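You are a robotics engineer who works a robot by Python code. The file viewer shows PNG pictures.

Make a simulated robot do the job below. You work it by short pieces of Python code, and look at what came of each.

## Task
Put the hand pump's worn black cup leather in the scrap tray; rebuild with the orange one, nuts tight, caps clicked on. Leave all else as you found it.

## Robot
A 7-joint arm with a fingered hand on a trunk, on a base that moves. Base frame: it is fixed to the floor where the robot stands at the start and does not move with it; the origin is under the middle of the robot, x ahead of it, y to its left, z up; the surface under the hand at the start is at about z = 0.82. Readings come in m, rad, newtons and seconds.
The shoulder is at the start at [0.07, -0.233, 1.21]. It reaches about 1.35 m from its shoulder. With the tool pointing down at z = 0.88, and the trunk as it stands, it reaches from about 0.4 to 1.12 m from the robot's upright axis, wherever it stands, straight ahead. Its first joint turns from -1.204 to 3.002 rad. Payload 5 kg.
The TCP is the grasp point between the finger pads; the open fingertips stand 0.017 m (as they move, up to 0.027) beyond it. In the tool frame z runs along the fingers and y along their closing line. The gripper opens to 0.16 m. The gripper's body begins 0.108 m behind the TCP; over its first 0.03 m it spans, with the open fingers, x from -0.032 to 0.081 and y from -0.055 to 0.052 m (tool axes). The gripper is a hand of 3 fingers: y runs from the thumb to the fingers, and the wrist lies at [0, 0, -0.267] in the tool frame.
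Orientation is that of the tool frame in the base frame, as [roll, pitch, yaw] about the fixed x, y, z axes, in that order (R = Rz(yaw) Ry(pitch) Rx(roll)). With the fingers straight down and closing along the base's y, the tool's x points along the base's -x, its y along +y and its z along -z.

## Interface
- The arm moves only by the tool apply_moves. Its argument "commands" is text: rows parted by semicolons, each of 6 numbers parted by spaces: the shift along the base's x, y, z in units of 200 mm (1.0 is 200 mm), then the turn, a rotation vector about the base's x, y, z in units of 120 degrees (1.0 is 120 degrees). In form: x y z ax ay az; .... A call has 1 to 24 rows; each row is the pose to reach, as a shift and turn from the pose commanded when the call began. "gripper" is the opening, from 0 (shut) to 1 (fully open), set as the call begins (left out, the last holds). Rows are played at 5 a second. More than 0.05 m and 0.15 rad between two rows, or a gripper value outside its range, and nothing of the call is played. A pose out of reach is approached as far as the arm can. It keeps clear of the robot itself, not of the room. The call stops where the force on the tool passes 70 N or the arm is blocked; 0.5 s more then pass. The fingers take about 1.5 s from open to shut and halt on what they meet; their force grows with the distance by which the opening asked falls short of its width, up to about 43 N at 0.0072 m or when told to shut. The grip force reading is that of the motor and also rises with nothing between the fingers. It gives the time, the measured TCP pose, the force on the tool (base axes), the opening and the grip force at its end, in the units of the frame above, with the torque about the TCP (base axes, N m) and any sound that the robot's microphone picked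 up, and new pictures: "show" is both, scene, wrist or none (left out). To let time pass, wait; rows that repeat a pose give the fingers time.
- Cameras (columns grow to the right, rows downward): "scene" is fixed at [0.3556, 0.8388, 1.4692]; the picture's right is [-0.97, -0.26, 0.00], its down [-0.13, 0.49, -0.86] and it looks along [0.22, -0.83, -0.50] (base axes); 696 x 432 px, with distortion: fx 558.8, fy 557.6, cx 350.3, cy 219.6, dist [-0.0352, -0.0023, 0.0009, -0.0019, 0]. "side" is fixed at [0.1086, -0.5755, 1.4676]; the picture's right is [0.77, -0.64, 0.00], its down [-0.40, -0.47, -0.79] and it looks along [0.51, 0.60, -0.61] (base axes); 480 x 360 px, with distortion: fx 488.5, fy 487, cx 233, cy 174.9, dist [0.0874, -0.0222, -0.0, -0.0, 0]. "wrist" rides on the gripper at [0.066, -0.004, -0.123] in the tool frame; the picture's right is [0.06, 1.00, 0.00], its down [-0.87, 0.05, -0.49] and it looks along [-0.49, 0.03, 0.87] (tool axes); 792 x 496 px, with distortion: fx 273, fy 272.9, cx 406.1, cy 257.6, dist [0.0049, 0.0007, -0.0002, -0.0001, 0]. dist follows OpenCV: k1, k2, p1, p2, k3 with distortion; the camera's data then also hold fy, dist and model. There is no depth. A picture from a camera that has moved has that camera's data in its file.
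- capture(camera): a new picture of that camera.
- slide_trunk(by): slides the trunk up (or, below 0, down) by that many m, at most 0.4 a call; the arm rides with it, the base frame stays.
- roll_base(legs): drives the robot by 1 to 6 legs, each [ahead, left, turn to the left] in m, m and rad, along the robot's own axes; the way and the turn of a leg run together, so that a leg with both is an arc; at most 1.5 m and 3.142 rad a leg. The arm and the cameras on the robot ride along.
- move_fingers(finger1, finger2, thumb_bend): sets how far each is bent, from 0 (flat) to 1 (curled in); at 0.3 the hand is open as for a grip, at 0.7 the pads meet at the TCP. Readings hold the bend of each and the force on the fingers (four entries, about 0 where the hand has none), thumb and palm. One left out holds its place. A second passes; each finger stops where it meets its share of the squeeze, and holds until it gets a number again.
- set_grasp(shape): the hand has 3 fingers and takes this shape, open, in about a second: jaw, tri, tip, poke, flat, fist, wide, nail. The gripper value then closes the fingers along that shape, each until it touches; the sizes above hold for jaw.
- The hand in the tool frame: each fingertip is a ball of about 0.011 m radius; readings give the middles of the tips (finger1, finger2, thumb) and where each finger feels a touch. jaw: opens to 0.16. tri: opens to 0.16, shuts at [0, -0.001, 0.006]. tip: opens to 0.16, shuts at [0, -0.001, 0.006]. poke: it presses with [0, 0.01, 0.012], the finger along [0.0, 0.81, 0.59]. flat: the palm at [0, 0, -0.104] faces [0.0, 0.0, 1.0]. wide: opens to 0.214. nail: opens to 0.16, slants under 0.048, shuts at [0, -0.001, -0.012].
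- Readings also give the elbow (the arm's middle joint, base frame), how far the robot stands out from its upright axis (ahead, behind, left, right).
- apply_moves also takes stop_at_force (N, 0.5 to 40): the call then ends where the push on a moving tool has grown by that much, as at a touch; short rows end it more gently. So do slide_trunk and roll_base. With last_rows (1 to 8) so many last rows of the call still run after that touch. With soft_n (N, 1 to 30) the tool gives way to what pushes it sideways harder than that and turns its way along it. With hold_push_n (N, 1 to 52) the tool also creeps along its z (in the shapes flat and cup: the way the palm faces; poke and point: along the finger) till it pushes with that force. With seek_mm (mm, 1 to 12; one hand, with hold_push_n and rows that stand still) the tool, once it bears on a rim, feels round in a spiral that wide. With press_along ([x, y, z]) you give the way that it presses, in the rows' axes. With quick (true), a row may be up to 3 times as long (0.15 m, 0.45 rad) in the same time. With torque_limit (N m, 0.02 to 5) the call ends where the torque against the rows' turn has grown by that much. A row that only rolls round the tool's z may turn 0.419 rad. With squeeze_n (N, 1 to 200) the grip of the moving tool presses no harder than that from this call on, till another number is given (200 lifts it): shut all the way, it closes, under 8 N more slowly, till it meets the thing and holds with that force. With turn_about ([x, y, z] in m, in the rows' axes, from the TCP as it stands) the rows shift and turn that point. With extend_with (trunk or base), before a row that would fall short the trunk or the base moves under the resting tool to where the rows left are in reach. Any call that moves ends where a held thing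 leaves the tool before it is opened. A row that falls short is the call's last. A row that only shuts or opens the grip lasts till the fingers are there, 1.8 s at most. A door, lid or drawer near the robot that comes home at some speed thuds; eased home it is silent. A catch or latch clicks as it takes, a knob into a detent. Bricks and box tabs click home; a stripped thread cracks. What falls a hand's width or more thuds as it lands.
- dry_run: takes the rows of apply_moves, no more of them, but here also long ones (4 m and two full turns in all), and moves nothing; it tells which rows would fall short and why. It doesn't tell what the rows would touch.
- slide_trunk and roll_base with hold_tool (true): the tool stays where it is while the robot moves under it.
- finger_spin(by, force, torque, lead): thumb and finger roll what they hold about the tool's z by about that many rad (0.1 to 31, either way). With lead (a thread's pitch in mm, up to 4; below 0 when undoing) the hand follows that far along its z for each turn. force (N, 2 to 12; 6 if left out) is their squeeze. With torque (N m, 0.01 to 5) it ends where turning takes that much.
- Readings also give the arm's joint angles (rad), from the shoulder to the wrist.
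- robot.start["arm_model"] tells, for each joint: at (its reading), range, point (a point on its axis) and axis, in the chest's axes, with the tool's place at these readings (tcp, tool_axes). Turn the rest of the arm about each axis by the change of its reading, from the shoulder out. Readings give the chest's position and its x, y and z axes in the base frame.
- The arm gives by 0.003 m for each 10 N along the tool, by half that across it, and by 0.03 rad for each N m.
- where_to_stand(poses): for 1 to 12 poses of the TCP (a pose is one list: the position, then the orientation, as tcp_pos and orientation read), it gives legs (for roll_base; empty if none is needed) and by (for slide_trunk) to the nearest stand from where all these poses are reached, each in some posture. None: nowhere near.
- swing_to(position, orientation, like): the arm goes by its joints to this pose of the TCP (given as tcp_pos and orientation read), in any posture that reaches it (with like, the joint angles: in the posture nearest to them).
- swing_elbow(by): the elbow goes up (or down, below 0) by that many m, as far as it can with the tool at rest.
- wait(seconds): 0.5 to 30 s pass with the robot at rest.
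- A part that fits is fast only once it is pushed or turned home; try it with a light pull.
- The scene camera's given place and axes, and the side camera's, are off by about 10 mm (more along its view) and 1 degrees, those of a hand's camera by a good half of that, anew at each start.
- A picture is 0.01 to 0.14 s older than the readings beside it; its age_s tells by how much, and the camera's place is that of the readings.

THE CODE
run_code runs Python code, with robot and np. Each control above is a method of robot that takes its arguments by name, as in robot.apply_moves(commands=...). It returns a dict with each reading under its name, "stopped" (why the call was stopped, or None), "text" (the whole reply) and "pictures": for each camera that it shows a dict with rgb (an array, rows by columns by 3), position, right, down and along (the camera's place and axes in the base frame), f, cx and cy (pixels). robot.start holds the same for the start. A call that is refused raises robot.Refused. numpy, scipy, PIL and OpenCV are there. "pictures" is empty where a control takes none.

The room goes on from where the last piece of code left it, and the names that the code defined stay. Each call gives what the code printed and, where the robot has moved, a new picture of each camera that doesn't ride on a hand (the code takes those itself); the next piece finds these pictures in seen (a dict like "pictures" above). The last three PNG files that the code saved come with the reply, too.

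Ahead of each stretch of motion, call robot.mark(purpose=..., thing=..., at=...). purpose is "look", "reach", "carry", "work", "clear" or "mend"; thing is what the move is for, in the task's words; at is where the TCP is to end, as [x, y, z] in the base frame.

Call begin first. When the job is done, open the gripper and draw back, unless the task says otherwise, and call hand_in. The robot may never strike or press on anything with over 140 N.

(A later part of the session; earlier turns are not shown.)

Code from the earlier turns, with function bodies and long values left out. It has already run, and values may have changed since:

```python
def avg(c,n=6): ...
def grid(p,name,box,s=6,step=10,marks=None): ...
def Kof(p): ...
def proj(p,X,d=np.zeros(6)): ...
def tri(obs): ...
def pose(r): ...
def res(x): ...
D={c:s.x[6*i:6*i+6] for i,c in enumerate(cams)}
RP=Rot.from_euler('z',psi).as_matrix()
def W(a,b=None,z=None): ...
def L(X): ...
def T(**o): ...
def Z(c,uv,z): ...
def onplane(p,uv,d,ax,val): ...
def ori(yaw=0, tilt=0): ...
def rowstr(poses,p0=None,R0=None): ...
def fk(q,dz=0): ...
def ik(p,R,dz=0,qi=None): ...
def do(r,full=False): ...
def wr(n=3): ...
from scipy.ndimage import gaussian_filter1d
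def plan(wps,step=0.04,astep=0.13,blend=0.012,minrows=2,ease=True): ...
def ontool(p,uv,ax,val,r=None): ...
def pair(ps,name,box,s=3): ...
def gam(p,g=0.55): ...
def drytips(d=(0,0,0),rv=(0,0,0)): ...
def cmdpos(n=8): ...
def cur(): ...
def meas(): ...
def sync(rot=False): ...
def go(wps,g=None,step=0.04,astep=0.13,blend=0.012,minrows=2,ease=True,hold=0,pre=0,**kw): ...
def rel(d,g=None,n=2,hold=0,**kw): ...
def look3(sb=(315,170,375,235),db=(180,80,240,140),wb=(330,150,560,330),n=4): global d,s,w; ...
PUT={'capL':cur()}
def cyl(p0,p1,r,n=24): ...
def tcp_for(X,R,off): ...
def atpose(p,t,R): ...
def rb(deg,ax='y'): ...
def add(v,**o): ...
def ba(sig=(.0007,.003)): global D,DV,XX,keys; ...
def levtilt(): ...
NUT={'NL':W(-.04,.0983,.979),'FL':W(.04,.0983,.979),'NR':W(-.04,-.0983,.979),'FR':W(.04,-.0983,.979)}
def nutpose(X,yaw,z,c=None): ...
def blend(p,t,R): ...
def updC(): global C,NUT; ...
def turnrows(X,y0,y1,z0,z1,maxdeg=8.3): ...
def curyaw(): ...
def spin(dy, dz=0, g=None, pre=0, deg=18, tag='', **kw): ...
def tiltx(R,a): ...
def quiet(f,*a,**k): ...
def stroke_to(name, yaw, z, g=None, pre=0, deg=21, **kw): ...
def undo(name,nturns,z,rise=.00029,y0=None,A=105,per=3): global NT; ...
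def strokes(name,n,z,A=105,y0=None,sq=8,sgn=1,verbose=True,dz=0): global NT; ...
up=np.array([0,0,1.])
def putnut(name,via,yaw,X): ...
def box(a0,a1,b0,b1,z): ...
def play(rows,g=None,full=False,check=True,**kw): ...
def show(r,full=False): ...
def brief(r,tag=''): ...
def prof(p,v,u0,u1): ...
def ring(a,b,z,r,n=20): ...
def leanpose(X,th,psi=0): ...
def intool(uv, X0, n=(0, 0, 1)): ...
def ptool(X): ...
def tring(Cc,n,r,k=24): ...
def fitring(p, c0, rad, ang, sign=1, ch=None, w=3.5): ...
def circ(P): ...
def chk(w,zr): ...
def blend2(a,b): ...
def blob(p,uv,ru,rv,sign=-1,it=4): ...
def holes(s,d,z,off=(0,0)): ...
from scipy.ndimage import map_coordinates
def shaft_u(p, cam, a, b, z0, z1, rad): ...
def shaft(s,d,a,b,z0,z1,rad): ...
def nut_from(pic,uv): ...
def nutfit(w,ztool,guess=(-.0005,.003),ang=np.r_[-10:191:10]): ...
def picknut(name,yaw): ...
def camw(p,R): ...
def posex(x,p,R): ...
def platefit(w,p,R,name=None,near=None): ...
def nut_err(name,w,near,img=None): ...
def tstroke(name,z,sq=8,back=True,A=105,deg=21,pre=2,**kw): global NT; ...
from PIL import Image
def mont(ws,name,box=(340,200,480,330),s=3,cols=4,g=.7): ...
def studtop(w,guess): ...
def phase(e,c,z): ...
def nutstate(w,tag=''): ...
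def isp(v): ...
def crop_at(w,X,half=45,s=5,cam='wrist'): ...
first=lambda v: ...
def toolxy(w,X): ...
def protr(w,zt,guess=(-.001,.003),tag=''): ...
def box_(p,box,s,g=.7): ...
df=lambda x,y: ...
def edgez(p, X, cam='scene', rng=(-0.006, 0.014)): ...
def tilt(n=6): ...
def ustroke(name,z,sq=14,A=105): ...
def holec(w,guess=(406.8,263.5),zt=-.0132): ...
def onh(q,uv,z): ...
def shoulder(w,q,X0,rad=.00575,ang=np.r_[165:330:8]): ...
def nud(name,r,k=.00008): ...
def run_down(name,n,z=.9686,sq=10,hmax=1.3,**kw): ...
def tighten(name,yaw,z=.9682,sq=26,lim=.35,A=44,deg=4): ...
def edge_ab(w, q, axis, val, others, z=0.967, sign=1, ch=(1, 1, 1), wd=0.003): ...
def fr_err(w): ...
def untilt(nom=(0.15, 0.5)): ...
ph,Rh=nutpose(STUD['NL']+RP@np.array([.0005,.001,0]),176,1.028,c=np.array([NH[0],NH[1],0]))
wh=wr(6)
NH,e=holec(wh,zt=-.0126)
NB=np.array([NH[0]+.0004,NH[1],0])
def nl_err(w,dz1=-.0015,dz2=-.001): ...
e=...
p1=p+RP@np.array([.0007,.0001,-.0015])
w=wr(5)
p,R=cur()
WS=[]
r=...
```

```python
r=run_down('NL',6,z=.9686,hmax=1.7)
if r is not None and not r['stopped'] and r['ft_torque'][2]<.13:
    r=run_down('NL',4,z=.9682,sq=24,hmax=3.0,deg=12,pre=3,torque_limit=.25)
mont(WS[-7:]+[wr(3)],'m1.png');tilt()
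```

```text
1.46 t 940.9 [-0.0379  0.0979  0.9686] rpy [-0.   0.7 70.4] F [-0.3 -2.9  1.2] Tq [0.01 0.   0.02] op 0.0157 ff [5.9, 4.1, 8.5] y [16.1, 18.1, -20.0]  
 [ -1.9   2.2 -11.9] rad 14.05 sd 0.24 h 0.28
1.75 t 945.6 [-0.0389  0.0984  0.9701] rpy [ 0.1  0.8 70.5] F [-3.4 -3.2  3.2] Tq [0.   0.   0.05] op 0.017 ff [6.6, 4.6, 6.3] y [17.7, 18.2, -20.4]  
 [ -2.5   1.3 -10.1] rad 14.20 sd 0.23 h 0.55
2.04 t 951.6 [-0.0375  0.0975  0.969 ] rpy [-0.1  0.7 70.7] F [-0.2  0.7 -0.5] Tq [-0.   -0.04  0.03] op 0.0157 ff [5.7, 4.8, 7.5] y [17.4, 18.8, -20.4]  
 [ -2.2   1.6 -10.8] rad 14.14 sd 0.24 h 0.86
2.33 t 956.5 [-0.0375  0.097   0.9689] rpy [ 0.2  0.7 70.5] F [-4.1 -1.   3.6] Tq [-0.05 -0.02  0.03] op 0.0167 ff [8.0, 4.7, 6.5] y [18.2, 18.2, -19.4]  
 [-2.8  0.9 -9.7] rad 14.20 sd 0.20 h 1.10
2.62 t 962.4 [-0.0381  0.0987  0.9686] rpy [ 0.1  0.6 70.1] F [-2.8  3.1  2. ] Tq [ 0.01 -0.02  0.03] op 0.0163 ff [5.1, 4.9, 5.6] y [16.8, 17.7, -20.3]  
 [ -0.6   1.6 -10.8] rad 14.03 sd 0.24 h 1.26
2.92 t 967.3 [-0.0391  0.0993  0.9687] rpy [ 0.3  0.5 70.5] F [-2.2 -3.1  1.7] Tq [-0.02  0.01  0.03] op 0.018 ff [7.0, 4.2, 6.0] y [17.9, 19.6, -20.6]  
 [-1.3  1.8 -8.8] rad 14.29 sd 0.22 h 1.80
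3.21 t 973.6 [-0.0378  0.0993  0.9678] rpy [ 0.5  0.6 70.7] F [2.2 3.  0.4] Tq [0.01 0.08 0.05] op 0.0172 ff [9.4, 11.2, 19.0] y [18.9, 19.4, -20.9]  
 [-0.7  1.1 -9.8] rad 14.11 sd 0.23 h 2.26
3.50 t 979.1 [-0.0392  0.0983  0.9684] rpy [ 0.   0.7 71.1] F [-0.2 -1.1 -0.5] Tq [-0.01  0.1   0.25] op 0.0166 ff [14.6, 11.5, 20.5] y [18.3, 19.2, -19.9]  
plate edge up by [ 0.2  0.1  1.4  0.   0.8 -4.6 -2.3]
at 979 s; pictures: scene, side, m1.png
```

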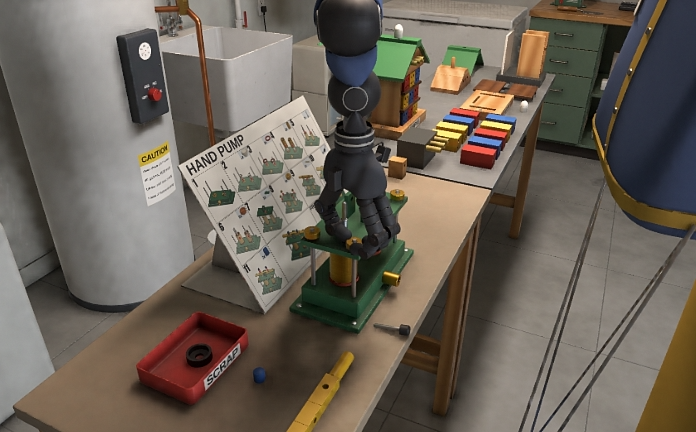

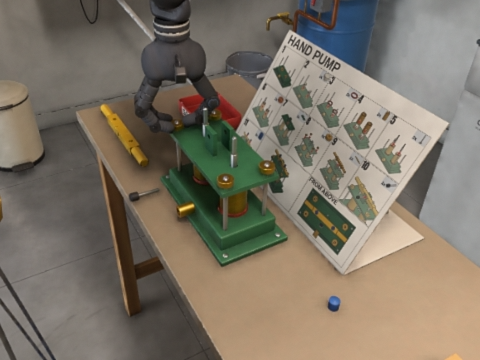

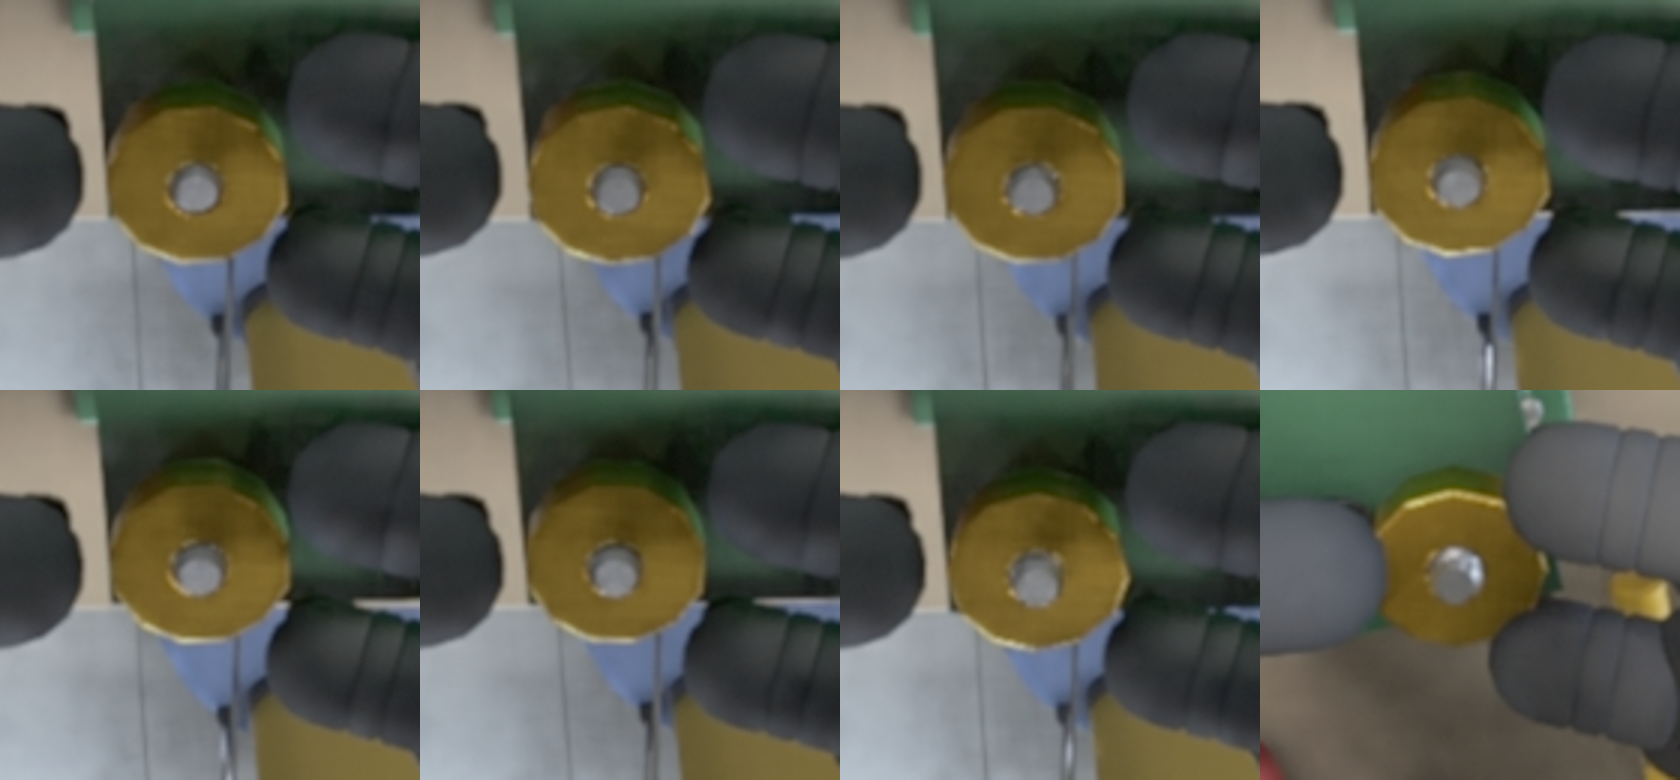

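```python
r,wa,wb=tighten('NL',125,z=.9680,sq=32,A=52)
mont([wa,wb],'m1.png',cols=2,s=5);tilt()
```

```text
back t 981.2 [-0.038   0.0986  0.9677] rpy [  0.3   0.6 124.7] F [-0.9  0.6  0. ] Tq [-0.02  0.03  0.03] op 0.0281 ff [0.0, 0.0, 0.0] y [24.6, 24.9, -26.8]  
 [ -1.11   0.44 -11.  ] 13.73 low-ctr 10.23 area 242 phase 10.3 amp 0.20
 [ -1.3   0.5 -10.5] rad 13.89 sd 0.51 h 2.82
tight t 987.1 [-0.0386  0.0973  0.9671] rpy [ 0.1  0.9 86.2] F [-0.1  2.2  0.5] Tq [-0.15 -0.06  0.12] op 0.0137 ff [16.0, 18.8, 22.9] y [17.0, 16.9, -20.6] stopped in row 17: the torque grew by the amount asked; the commanded pose is now the measured one 
plate edge up by [ 0.3  0.   1.4  0.1  0.6 -0.3 -2.3]
at 987 s; pictures: scene, side, m1.png
```

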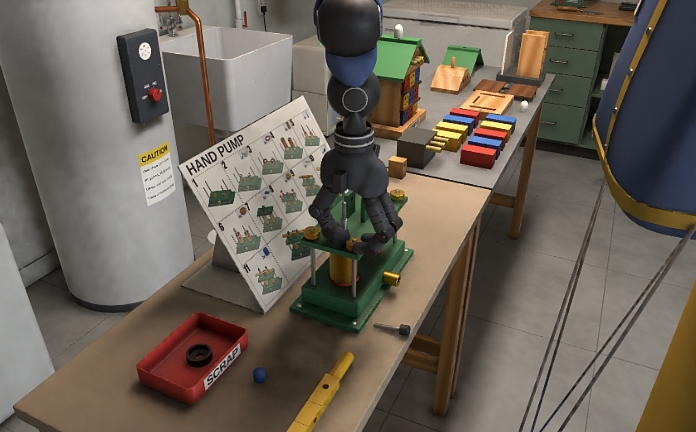

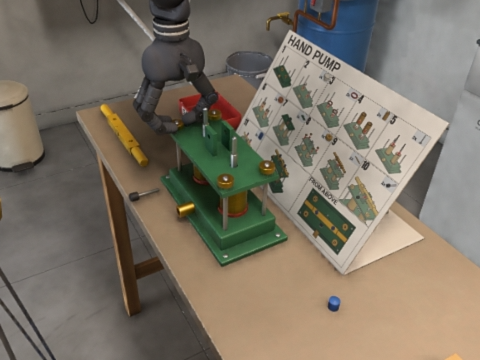

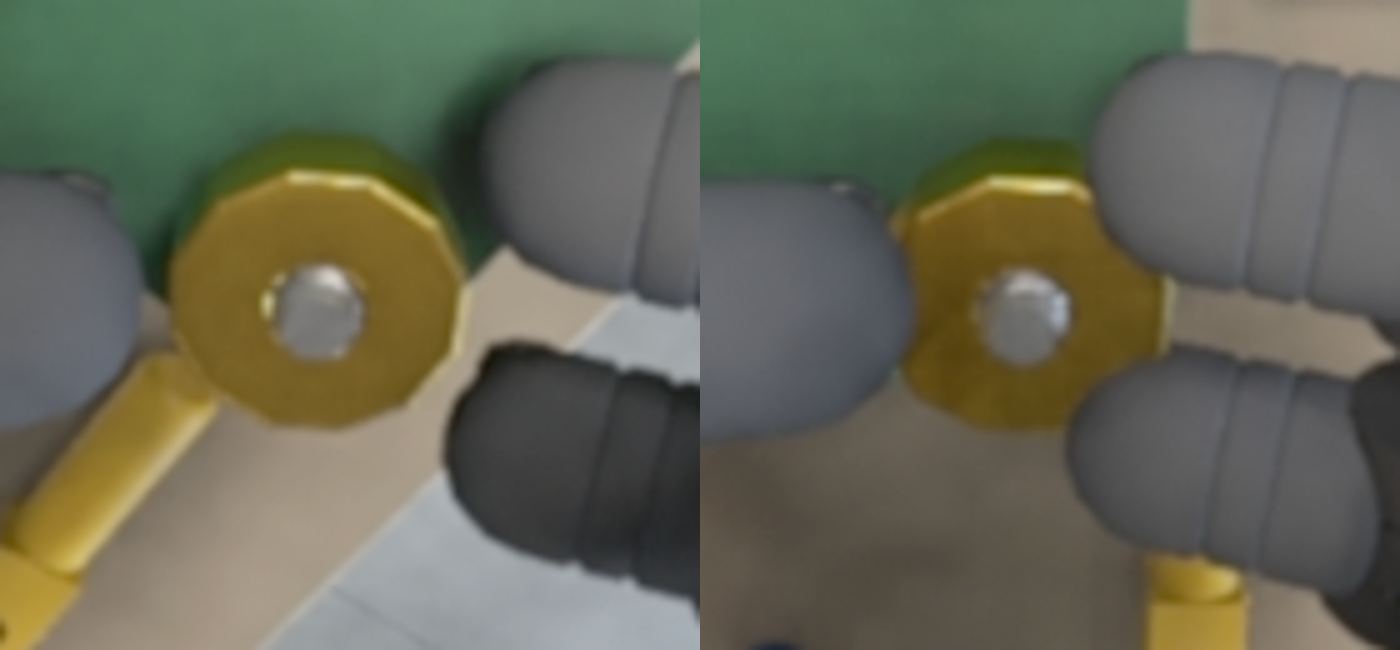

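```python
def recheck(name,yaw,via,A=50):
    p,R=cur();pe,Re=nutpose(NUT[name],yaw,.9682)
    robot.mark(purpose='reach',thing={'FL':'far-left','NL':'near-left','FR':'far-right','NR':'near-right'}[name]+' nut',at=[float(x) for x in pe])
    r=go([(p+up*.027,R)]+via+[(pe+up*.027,Re),(pe+up*.018,Re)],g=.031,pre=2,step=.025,blend=.012);brief(r)
    w=wr(5);c,rad,sd,e=nutfit(w,cur()[0][2]-.979,ang=np.r_[0:360:6]);print(c,rad,sd)
    assert np.hypot(c[0]+.001,c[1]-.002)<.003 and sd<.0007
    untilt()
    r=go([(pe,Re)],step=.008,stop_at_force=5);brief(r)
    wa=wr(5);nutstate(wa)
    robot.mark(purpose='work',thing={'FL':'far-left','NL':'near-left','FR':'far-right','NR':'near-right'}[name]+' nut',at=[float(x) for x in pe])
    r=stroke_to(name,yaw-A,.9680,g=.010,pre=4,squeeze_n=32,deg=4,torque_limit=.35);brief(r);wb=wr(5)
    mont([w,wa,wb],'m1.png',cols=3,s=4);tilt();return r
r=recheck('FL',84,[(W(0,.102,1.0),ori(86))])
```

```text
t 990.2 [0.0437 0.0993 0.986 ] rpy [ 0.1  0.4 83.7] F [ 0.2  0.4 -0.1] Tq [-0.01  0.04  0.01] op 0.0313 ff [0.0, 0.1, 0.1] y [25.8, 26.3, -27.6]  
[-0.0002  0.0027  0.0072] 0.013915116341184365 0.00020958280186683765
tilt taken up [ 0.08 -0.09  0.  ]
 t 991.4 [0.0419 0.0995 0.9684] rpy [ 0.   0.4 83.7] F [-0.2  0.6  0. ] Tq [0.02 0.   0.01] op 0.0313 ff [0.0, 0.0, 0.0] y [25.8, 26.3, -27.6]  
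 [ -0.22   2.31 -11.  ] 13.71 low-ctr 9.31 area 255 phase 2.0 amp 0.16
 t 994.1 [0.042  0.0987 0.9673] rpy [ 0.6  0.9 79.5] F [-0.2 -1.1  0.5] Tq [-0.03  0.01 -0.02] op 0.0163 ff [15.9, 15.2, 25.7] y [18.5, 19.5, -19.7] stopped in row 7: the torque grew by the amount asked; the commanded pose is now the measured one 
plate edge up by [ 0.2  0.   1.4  0.1  0.8 -4.2 -2.3]
at 994 s; pictures: scene, side, m1.png
```

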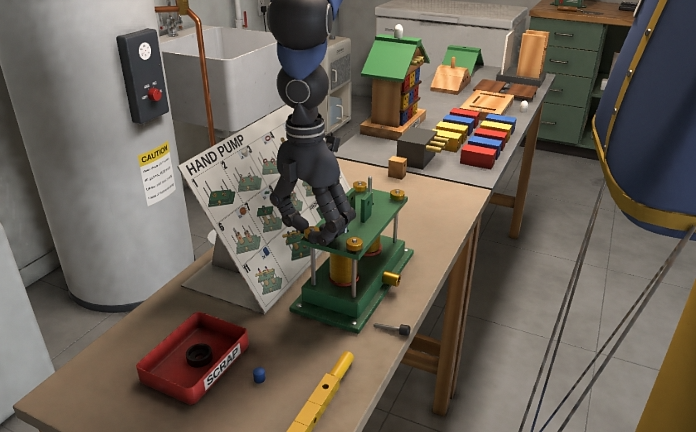

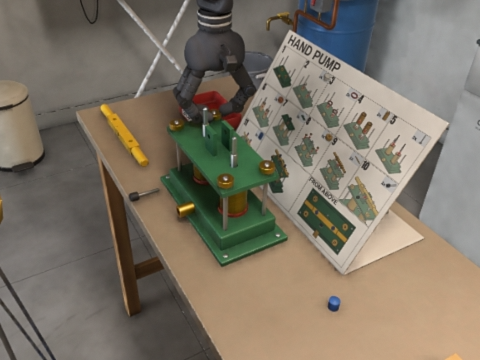

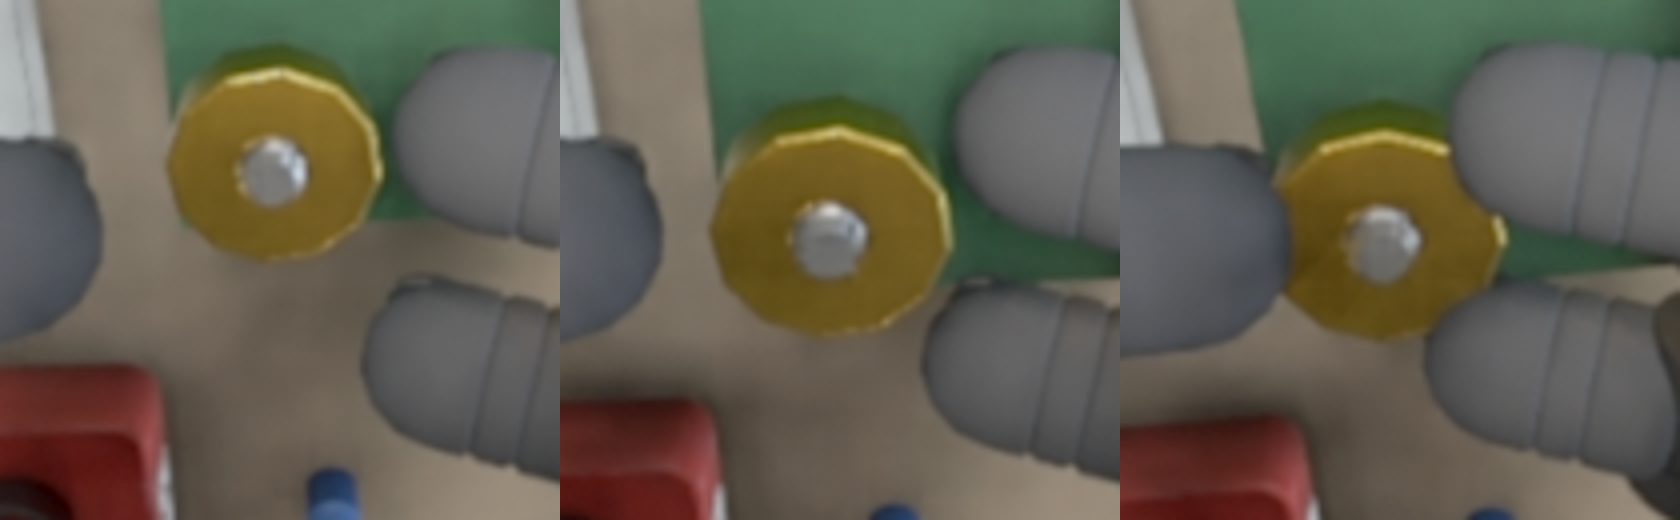

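```python
print(L(PUT['lever'][0]))
p,R=cur()
robot.mark(purpose='clear',thing='far-left nut',at=[float(x) for x in p+up*.06])
r=go([(p+up*.03,R)],g=.036,pre=2,step=.02,ease=False);brief(r)
untilt()
pl=W(-.085,.385,.820)
robot.mark(purpose='reach',thing='lever',at=[float(x) for x in pl])
r=go([(W(.03,.13,1.02),ori(82)),(W(-.06,.33,.95),ori(89)),(pl+up*.07,ori(90)),(pl+up*.04,ori(90))],blend=.025);brief(r)
w=wr(6);wLH=(w,cur());grid(gam(w,.7),'w.png',(280,0,560,400),3,step=20)
```

```text
[-0.0847  0.3839  0.8387]
 t 996.4 [0.0416 0.0972 0.9989] rpy [ 0.5  0.9 79.4] F [-0.9  0.6  0.6] Tq [-0.01  0.05  0.01] op 0.0346 ff [0.0, 0.0, 0.1] y [27.5, 29.4, -29.9]  
tilt taken up [-0.21  0.45  0.  ]
 t 999.8 [-0.0856  0.3857  0.8588] rpy [ 0.   0.5 89.6] F [ 0.2 -0.7  0.4] Tq [ 0.   -0.02 -0.02] op 0.0346 ff [0.0, 0.0, 0.1] y [27.5, 29.4, -29.9]
at 1000 s; pictures: scene, side, w.png
```

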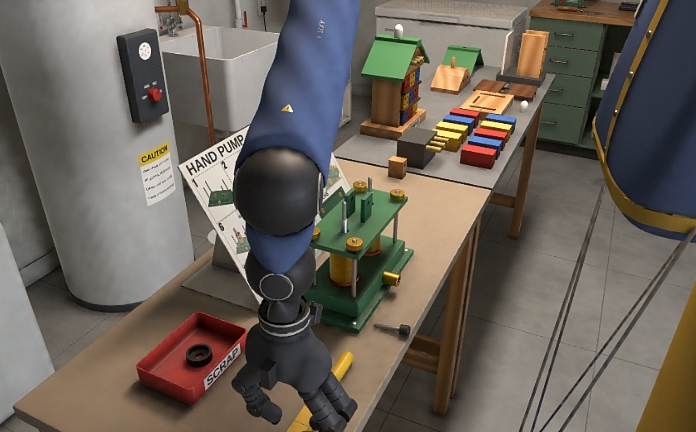

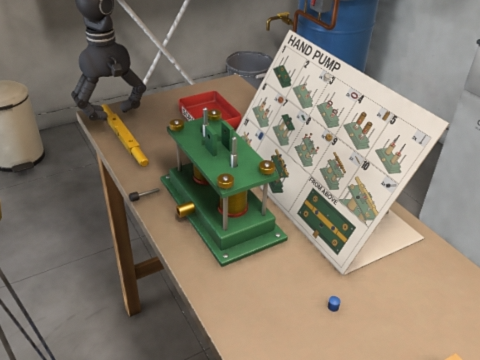

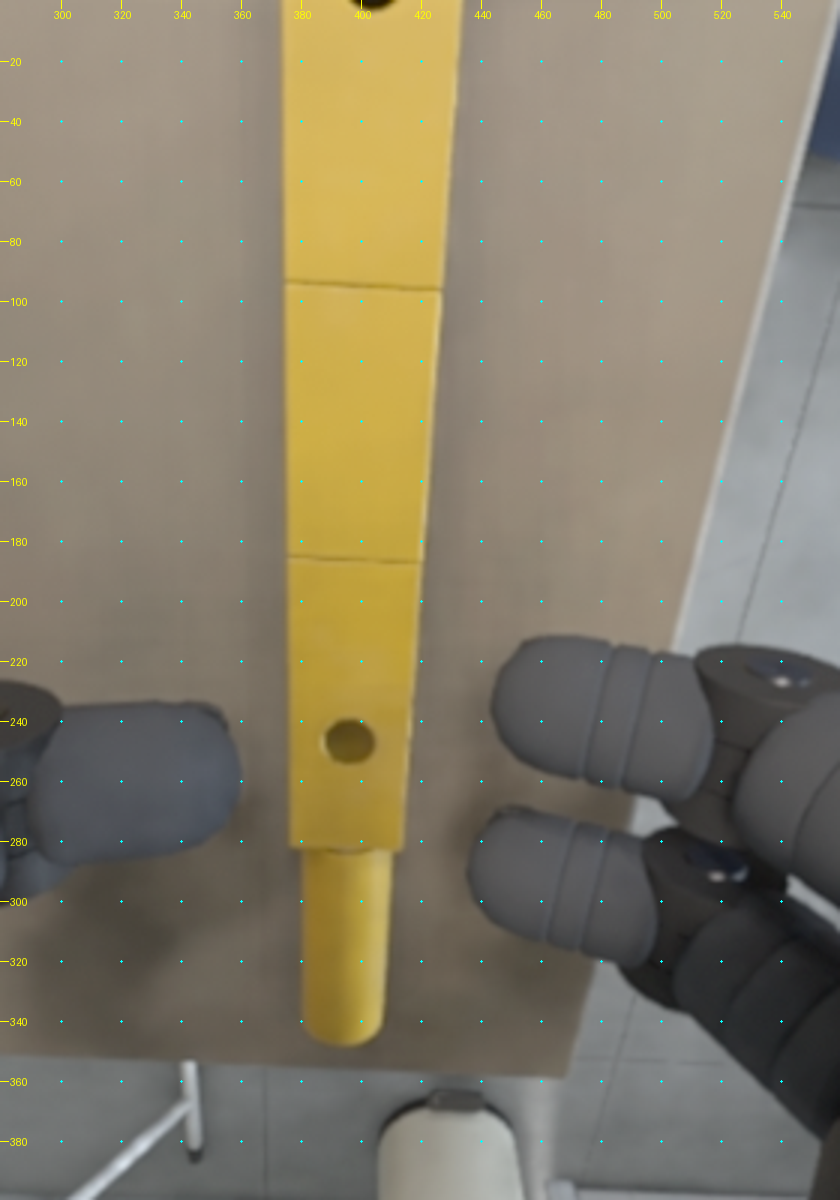

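```python
def lever_tool(w,zt,rows=np.r_[10:215:8],slope=0):
    # both edges of the top face and the left hole, in the tool frame; top plane z=zt+slope*x
    im=w['rgb'].astype(float);y=im[:,:,0]-im[:,:,2]*1.35;n=np.array([-slope,0,1.]);E=[[],[]]
    for v in rows:
        uu=np.arange(355,455,.1);pr=gaussian_filter1d(map_coordinates(y,[np.full(len(uu),v),uu],order=1),6);g=np.gradient(pr)
        E[0].append((uu[np.argmax(g[:450])],v));E[1].append((uu[450+np.argmin(g[450:])],v))
    Pl,Pr=[intool(np.array(e),zt,n) for e in E];kl,kr=np.polyfit(Pl[:,0],Pl[:,1],1),np.polyfit(Pr[:,0],Pr[:,1],1)
    k=(kl+kr)/2;print('lever centre y0 %.2f mm, dy/dx %.2f deg, width %.2f, taper %.2f deg'%(k[1]*1e3,np.degrees(k[0]),(kr[1]-kl[1])*1e3,np.degrees(kr[0]-kl[0])),'res',np.std(Pl[:,1]-np.polyval(kl,Pl[:,0])).round(5),np.std(Pr[:,1]-np.polyval(kr,Pr[:,0])).round(5))
    return k,np.array(E[0]+E[1])
p,R=cur();zt=p[2]-.001-.8403
k,E=lever_tool(w,zt)
e=fitring(w,np.array([396,246.5]),np.array([8.5,7.5]),np.r_[0:360:12],1,ch=[.3,1,0],w=3.5);x,rad,sd=circ(intool(e,zt));print('left hole',x,rad,sd)
for uv in ((404,3),(400,94.5),(398,186),(395,282.5)): print(uv,intool(np.array([uv]),zt))
HL=p+R@np.r_[x,zt];print(L(HL))
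```

```text
lever centre y0 -4.13 mm, dy/dx -1.07 deg, width 22.58, taper 0.05 deg res 3e-05 9e-05
left hole [-0.0099 -0.0036] 0.004840751515366965 7.063904411247616e-05
(404, 3) [ 0.095  -0.0056  0.0187]
(400, 94.5) [ 0.0653 -0.0055  0.0187]
(398, 186) [ 0.0253 -0.0044  0.0187]
(395, 282.5) [-0.0349 -0.0032  0.0187]
[-0.0814  0.3949  0.8413]
at 1000 s; pictures: none, as the robot has not moved
```

```python
Rg=ori(91.05);pg=HL-Rg@np.array([-.0095,-.0003,0]);pg[2]=.8203
r=go([(pg+up*.026,Rg),(pg+up*.006,Rg)],step=.012,blend=0.005);brief(r)
r=go([(pg,Rg)],step=.003,ease=False,stop_at_force=4);brief(r)
r=rel([0,0,0],g=.004,n=6,squeeze_n=30);brief(r)
w1=wr(5);k,E=lever_tool(w1,cur()[0][2]-.0005-.8403)
if r['finger forces'][4]>12:
    robot.mark(purpose='carry',thing='lever',at=[float(x) for x in W(0,.0455,.990)])
    r=rel([0,0,.022],n=3);brief(r)
w2=wr(5);k,E=lever_tool(w2,-.0205)
Image.fromarray(np.hstack([box_(w1,(320,0,490,400),3),box_(w2,(320,0,490,400),3)])).save('w.png')
```

```text
t 1001.4 [-0.0816  0.3846  0.8263] rpy [ 0.1  0.6 90.9] F [-0.2 -0.4 -0.8] Tq [ 0.03 -0.   -0.02] op 0.0346 ff [0.1, 0.0, 0.0] y [27.5, 29.4, -29.9]  
 t 1002.5 [-0.0806  0.3851  0.8216] rpy [ 0.1  0.6 90.9] F [ 0.3  0.6 -0.7] Tq [ 0.01 -0.01 -0.02] op 0.0346 ff [0.1, 0.1, 0.1] y [27.5, 29.4, -29.9]  
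    mean force: [-0.38, -0.22, 0.04]
    touch: [[0.0145, 0.0107, -0.0124], [-0.0153, 0.0097, -0.0119], [-0.0007, -0.012, -0.0136]]
 t 1004.7 [-0.0806  0.3851  0.8211] rpy [ 0.1  0.6 90.8] F [-0.2 -0.7 -0.1] Tq [-0.01  0.02 -0.02] op 0.018 ff [12.8, 12.0, 24.5] y [19.5, 18.1, -21.3]  
lever centre y0 1.23 mm, dy/dx -2.71 deg, width 29.08, taper -7.89 deg res 3e-05 0.00392
    touch: [[0.0148, 0.0116, -0.0118], [-0.0148, 0.01, -0.0134], [0.0001, -0.0121, -0.0127]]
 t 1005.8 [-0.0806  0.385   0.8429] rpy [ 0.2  0.3 90.8] F [-0.6  0.4 -3.4] Tq [ 0.13  0.01 -0.02] op 0.0174 ff [12.4, 12.6, 25.0] y [19.5, 17.0, -21.3]  
lever centre y0 -1.92 mm, dy/dx 0.78 deg, width 22.58, taper -0.88 deg res 4e-05 0.00016
at 1006 s; pictures: scene, side, w.png
```

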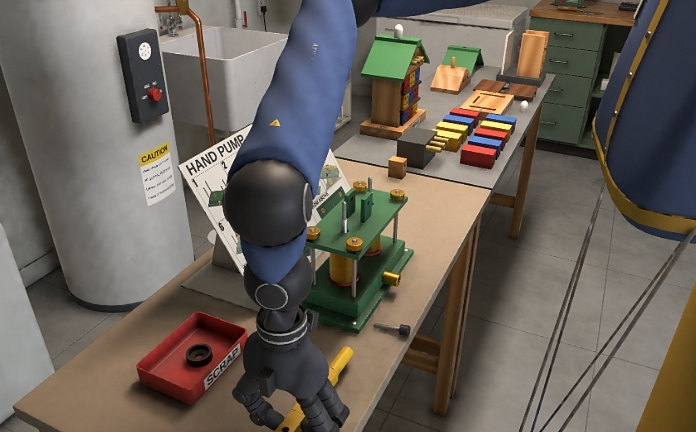

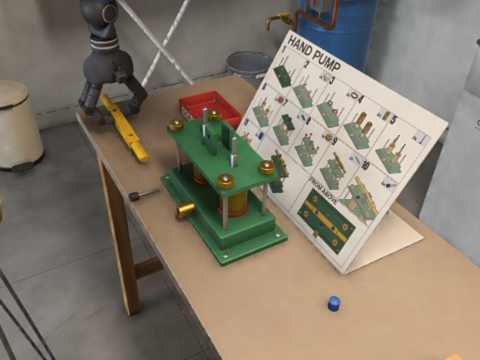

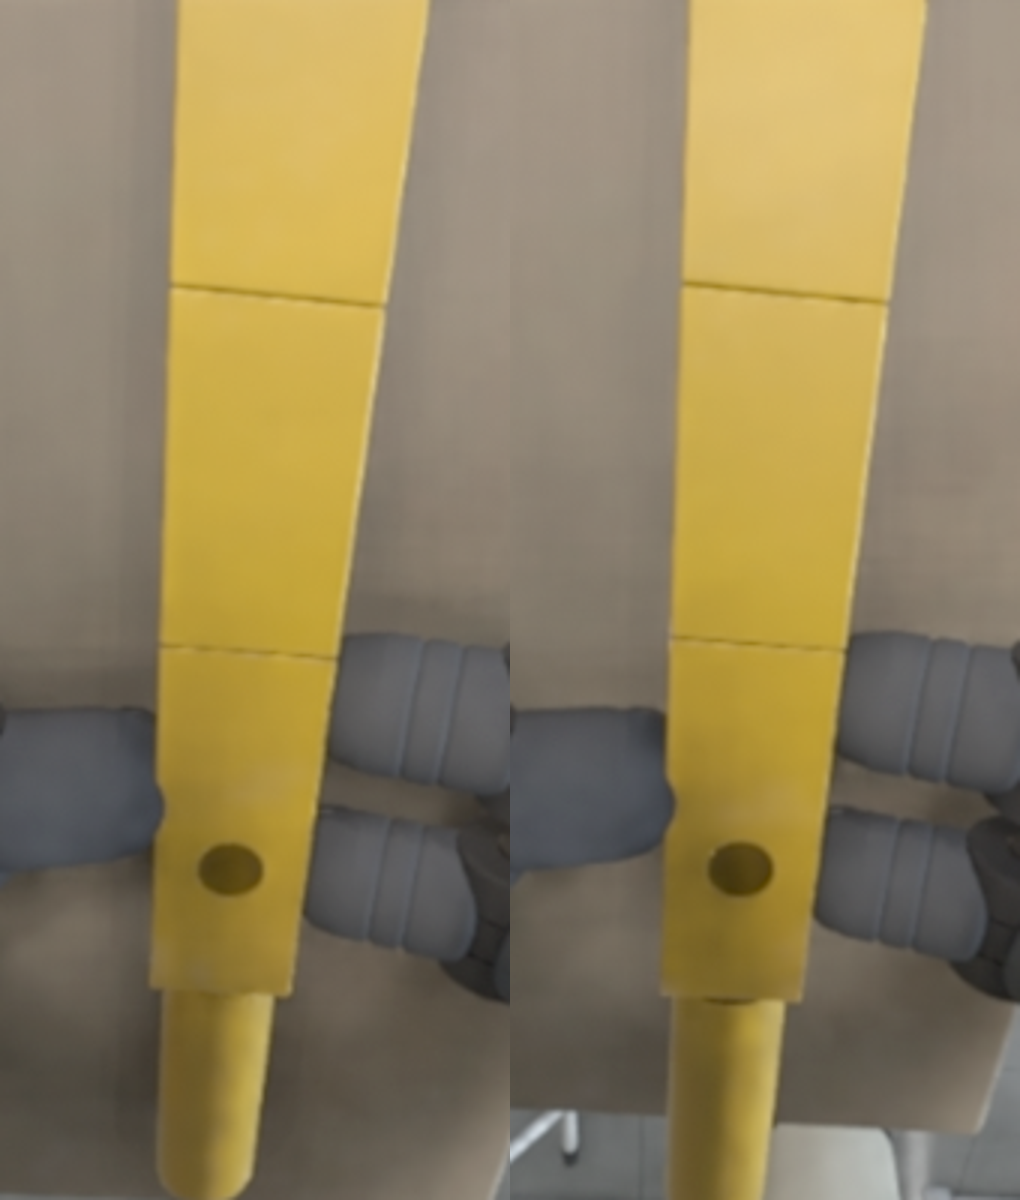

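```python
def lever_tool(w,zt,rows=np.r_[10:205:8],slope=0,pr_=True):
    im=w['rgb'].astype(float);y=im[:,:,0]-im[:,:,2]*1.35;n=np.array([-slope,0,1.]);E=[[],[]]
    for v in rows:
        uu=np.arange(355,475,.1);pr=gaussian_filter1d(map_coordinates(y,[np.full(len(uu),v),uu],order=1),6);g=np.gradient(pr)
        E[0].append((uu[np.argmax(g[:450])],v));E[1].append((uu[450+np.argmin(g[450:])],v))
    Pl,Pr=[intool(np.array(e),zt,n) for e in E];kl,kr=np.polyfit(Pl[:,0],Pl[:,1],1),np.polyfit(Pr[:,0],Pr[:,1],1)
    k=(kl+kr)/2
    if pr_: print('lever centre y0 %.2f mm, dy/dx %.2f deg, width %.2f, taper %.2f deg'%(k[1]*1e3,np.degrees(k[0]),(kr[1]-kl[1])*1e3,np.degrees(kr[0]-kl[0])),'res',np.std(Pl[:,1]-np.polyval(kl,Pl[:,0])).round(5),np.std(Pr[:,1]-np.polyval(kr,Pr[:,0])).round(5))
    return k,kr-kl
def seams(w,zt,slope,g=((413,98),(403,216))):
    out=[];lum=w['rgb'].astype(float).mean(2)
    for u,v in g:
        vv=np.arange(v-8,v+8,.05);pr=sum(map_coordinates(lum,[vv+.075*du,np.full(len(vv),u+du)],order=1) for du in range(-15,16,2));pr=gaussian_filter1d(pr,10)
        pr=pr-np.polyval(np.polyfit(vv,pr,1),vv);out.append(intool(np.array([[u,vv[np.argmin(pr)]]]),zt,np.array([-slope,0,1.])))
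    return np.array(out)
lever_tool(w1,-.0198);print(seams(w1,-.0198,0))
for sl in (0,1,2,3):
    lever_tool(w2,-.0198,slope=np.radians(sl));print(sl,seams(w2,-.0198,np.radians(sl))[:,0])
```

```text
lever centre y0 -2.01 mm, dy/dx 1.21 deg, width 22.72, taper -0.02 deg res 3e-05 6e-05
[[ 0.0643 -0.0003 -0.0198]
 [ 0.0243 -0.0011 -0.0198]]
lever centre y0 -2.09 mm, dy/dx 0.98 deg, width 22.48, taper -0.57 deg res 2e-05 5e-05
0 [0.0645 0.0253]
lever centre y0 -2.09 mm, dy/dx 0.99 deg, width 22.48, taper -0.35 deg res 3e-05 5e-05
1 [0.0645 0.0251]
lever centre y0 -2.09 mm, dy/dx 1.00 deg, width 22.48, taper -0.13 deg res 3e-05 5e-05
2 [0.0645 0.025 ]
lever centre y0 -2.09 mm, dy/dx 1.01 deg, width 22.48, taper 0.09 deg res 3e-05 6e-05
3 [0.0645 0.0248]
at 1006 s; pictures: none, as the robot has not moved
```

```python
s=avg('scene',10);d=avg('side',10)
for b in (.055,-.055):
    shaft(s,d,0,b,1.002,1.017,.004)
pfh,Rfh=platefit(wh,ph,Rh,None,near=.114);qh=camw(pfh,Rfh)
M=proj(qh,np.array([W(0,.055,1.0225),W(0,-.055,1.0225),W(0,-.055,.99)]+[W(a,b,1.014) for a in(-.02,-.0125,.0125,.02) for b in (-.016,.016)]),D['wrist'])
grid(gam(wh,.8),'w.png',(450,80,792,230),5,step=20,marks=M);print(M)
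```

```text
scene 0.74 4.3 4.7    side -0.03 5.3 4.4  -> mm [-0.74 -1.39]
    scene -0.4 4.2 4.3    side -0.23 5.5 4.8  -> mm [0.28 1.25]
platefit [ 1.65 -2.55 -2.39 -0.6 ] n 63 rms 0.16 sd [0.06 0.08 0.19 0.04]
[[502.9291 168.2262]
 [762.3184 163.6464]
 [693.1211 151.1903]
 [635.2989 203.6301]
 [569.9572 204.5538]
 [641.7122 188.6171]
 [574.4391 189.6483]
 [666.181  131.5495]
 [591.505  133.0623]
 [674.63   111.9285]
 [597.3834 113.6371]]
at 1006 s; pictures: w.png
```

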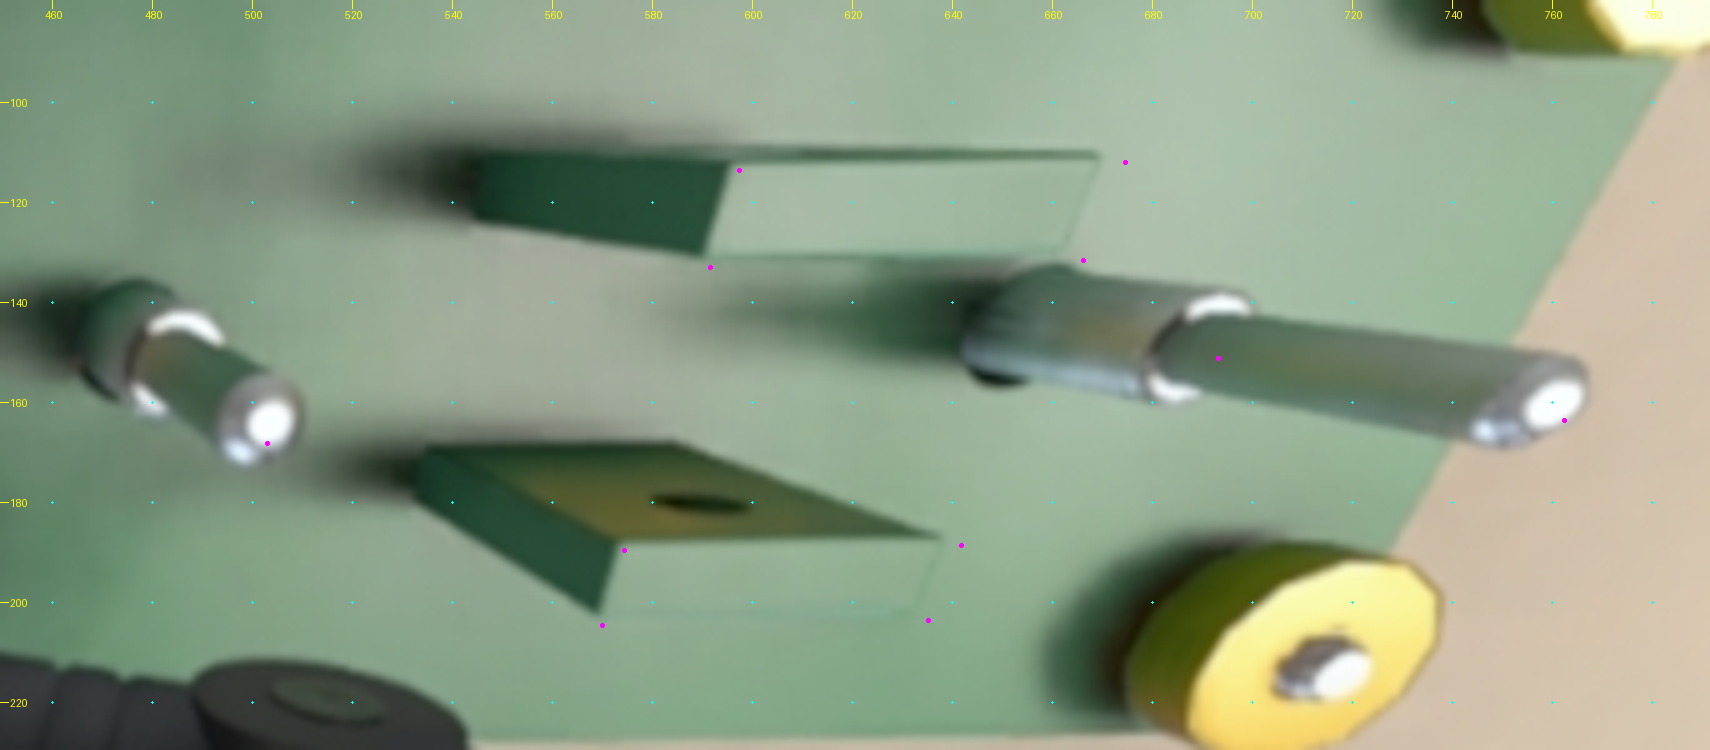

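```python
CK=[(595.5,112),(669.5,110.5),(662,130),(590,131),(572.5,187.7),(638,186.5),(632,201),(569,202.3)]
for dz in (0,.001,.002):
    q=camw(pfh+up*dz,Rfh);Ck=np.array([L(onh(q,u,1.014)) for u in CK]);c0=Ck.mean(0)
    tl,tr=[L(onh(q,u,1.0225)) for u in((503.8,164.3),(760.3,160.3))]
    yw=np.degrees(((Ck[[1,2,5,6],0].mean()-Ck[[0,3,4,7],0].mean()))/.031)
    print(dz,'cheek centre',c0,'gap',(Ck[2:4,0].mean()-Ck[4:6,0].mean()).round(4),'len',(Ck[[0,3,4,7],1].mean()-Ck[[1,2,5,6],1].mean()).round(4),'yaw %.2f'%yw,'tips rel',tl-c0,tr-c0)
```

```text
0 cheek centre [0.0009 0.0016 1.014 ] gap 0.0247 len 0.0308 yaw 0.03 tips rel [0.0007 0.0533 0.0085] [ 0.0005 -0.0549  0.0085]
0.001 cheek centre [0.0007 0.0009 1.014 ] gap 0.0249 len 0.031 yaw 0.03 tips rel [0.0007 0.0537 0.0085] [ 0.0005 -0.0554  0.0085]
0.002 cheek centre [0.0005 0.0002 1.014 ] gap 0.0251 len 0.0313 yaw 0.03 tips rel [0.0007 0.0541 0.0085] [ 0.0005 -0.0559  0.0085]
at 1006 s; pictures: none, as the robot has not moved
```

```python
def lever_frame(w,zt=-.0188,slope=.044):
    k,dk=lever_tool(w,zt,slope=slope);S=seams(w,zt,slope);xc=S[:,0].mean()
    ex=np.array([1,k[0],slope]);ex/=np.linalg.norm(ex);ez=np.array([-slope,0,1.]);ez-=ex*(ez@ex);ez/=np.linalg.norm(ez)
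    O=np.array([xc,np.polyval(k,xc),zt+slope*xc]);print('lever top centre',O,'seam gap',S[0,0]-S[1,0]);return O,np.c_[ex,np.cross(ez,ex),ez]
OL,RL=lever_frame(w2)
Rv=ori(90.2)@RL.T
def lever_pose(a,b,ztop,R=None):
    R=Rv if R is None else R;return W(a,b,ztop)-R@OL,R
pv,_=lever_pose(.0006,-.0008,1.051);print(L(pv))
p,R=cur()
r=go([(p+up*.10,R),(W(-.065,.335,1.045),Rv),(W(-.01,.12,1.045),Rv),(pv,Rv)],blend=.03,step=.035);brief(r)
w=wr(6);wv=w;OL2,RL2=lever_frame(w)
grid(gam(w,.8),'w.png',(300,0,520,330),4,step=20)
```

```text
lever centre y0 -2.08 mm, dy/dx 1.01 deg, width 22.69, taper -0.02 deg res 3e-05 6e-05
lever top centre [ 0.0445 -0.0013 -0.0168] seam gap 0.03999725412162978
[-0.0016  0.0429  1.0322]
    touch: [[0.0153, 0.0105, -0.0116], [-0.0145, 0.0097, -0.0117], [0.0006, -0.0116, -0.0133]]
 t 1010.2 [-0.0001  0.0429  1.0319] rpy [ 0.1  3.  90.8] F [-0.4  0.4 -2.7] Tq [ 0.09 -0.01  0.01] op 0.0166 ff [12.5, 12.7, 25.1] y [19.5, 17.8, -21.3]  
lever centre y0 -2.23 mm, dy/dx 0.95 deg, width 23.04, taper -0.24 deg res 4e-05 6e-05
lever top centre [ 0.0445 -0.0015 -0.0168] seam gap 0.03978947845138023
at 1010 s; pictures: scene, side, w.png
```

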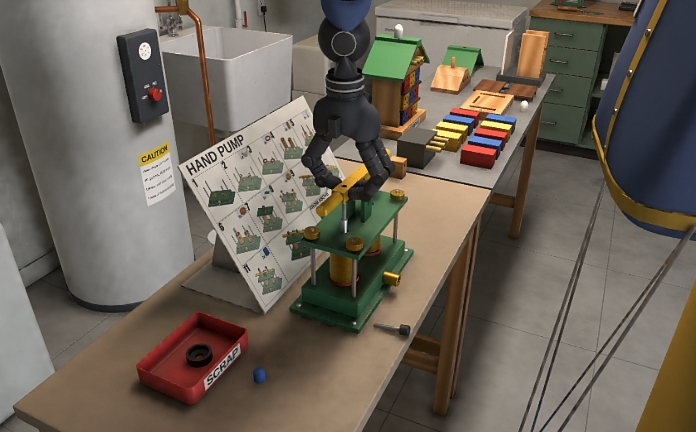

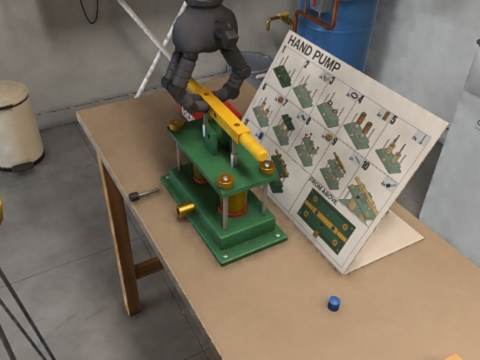

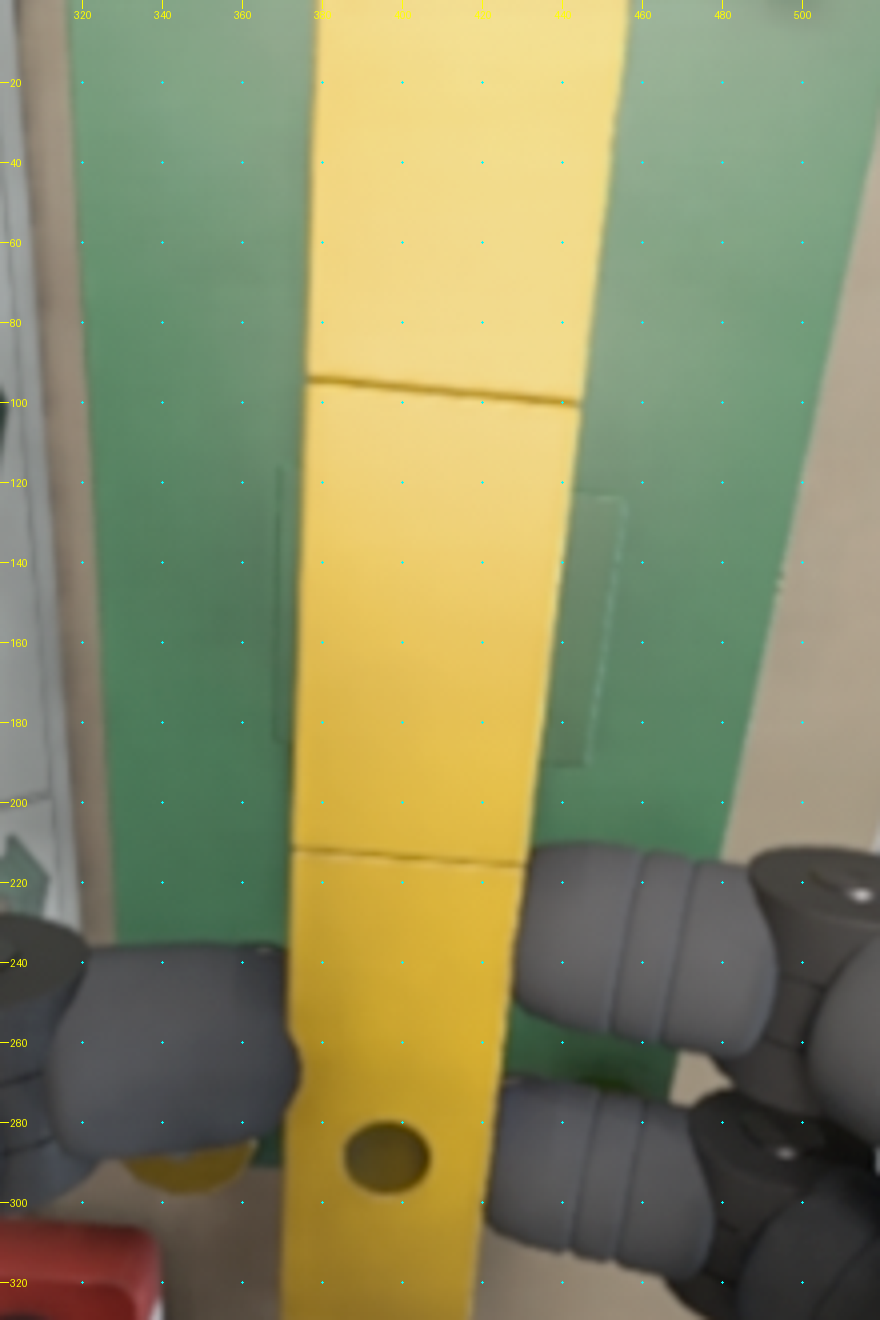

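```python
p,R=cur();pf,Rf=platefit(w,p,R,None)
q=camw(pf,Rf);Ck=np.array([L(onh(q,u,1.014)) for u in((456.3,123.5),(446.3,191.2),(369,116),(368,184.5))]);print(Ck);c0=Ck.mean(0)
for nm,x in (('right hole',.055),('centre',0),('left hole',-.055)):
    X=pf+Rf@(OL2+RL2@np.array([x,0,.02]));print(nm,'bottom',L(X),'rel cheeks',L(X)-c0)
s=avg('scene',10);d=avg('side',10)
M=np.array([pf+Rf@(OL2+RL2@np.array(v)) for v in [(x,y,z) for x in(-.08,.08) for y in(-.011,.011) for z in(0,.02)]+[(.055,0,0),(-.055,0,0),(.138,0,.01),(-.138,0,.01)]])
grid(gam(d,.8),'m1.png',(175,70,285,180),10,step=10,marks=proj(d,M,D['side']))
grid(gam(s,.8),'m2.png',(305,145,400,240),11,step=10,marks=proj(s,M,D['scene']))
```

```text
platefit [ 1.38 -2.47 -0.93 -0.32] n 80 rms 0.20 sd [0.06 0.29 0.12 0.05]
[[-0.0203 -0.0163  1.014 ]
 [-0.0203  0.0149  1.014 ]
 [ 0.0198 -0.0161  1.014 ]
 [ 0.0197  0.0148  1.014 ]]
right hole bottom [ 0.0019 -0.0583  1.0301] rel cheeks [ 0.0022 -0.0576  0.0161]
centre bottom [ 0.0019 -0.0033  1.0301] rel cheeks [ 0.0022 -0.0026  0.0161]
left hole bottom [0.002  0.0517 1.0301] rel cheeks [0.0023 0.0524 0.0161]
at 1010 s; pictures: m1.png, m2.png
```

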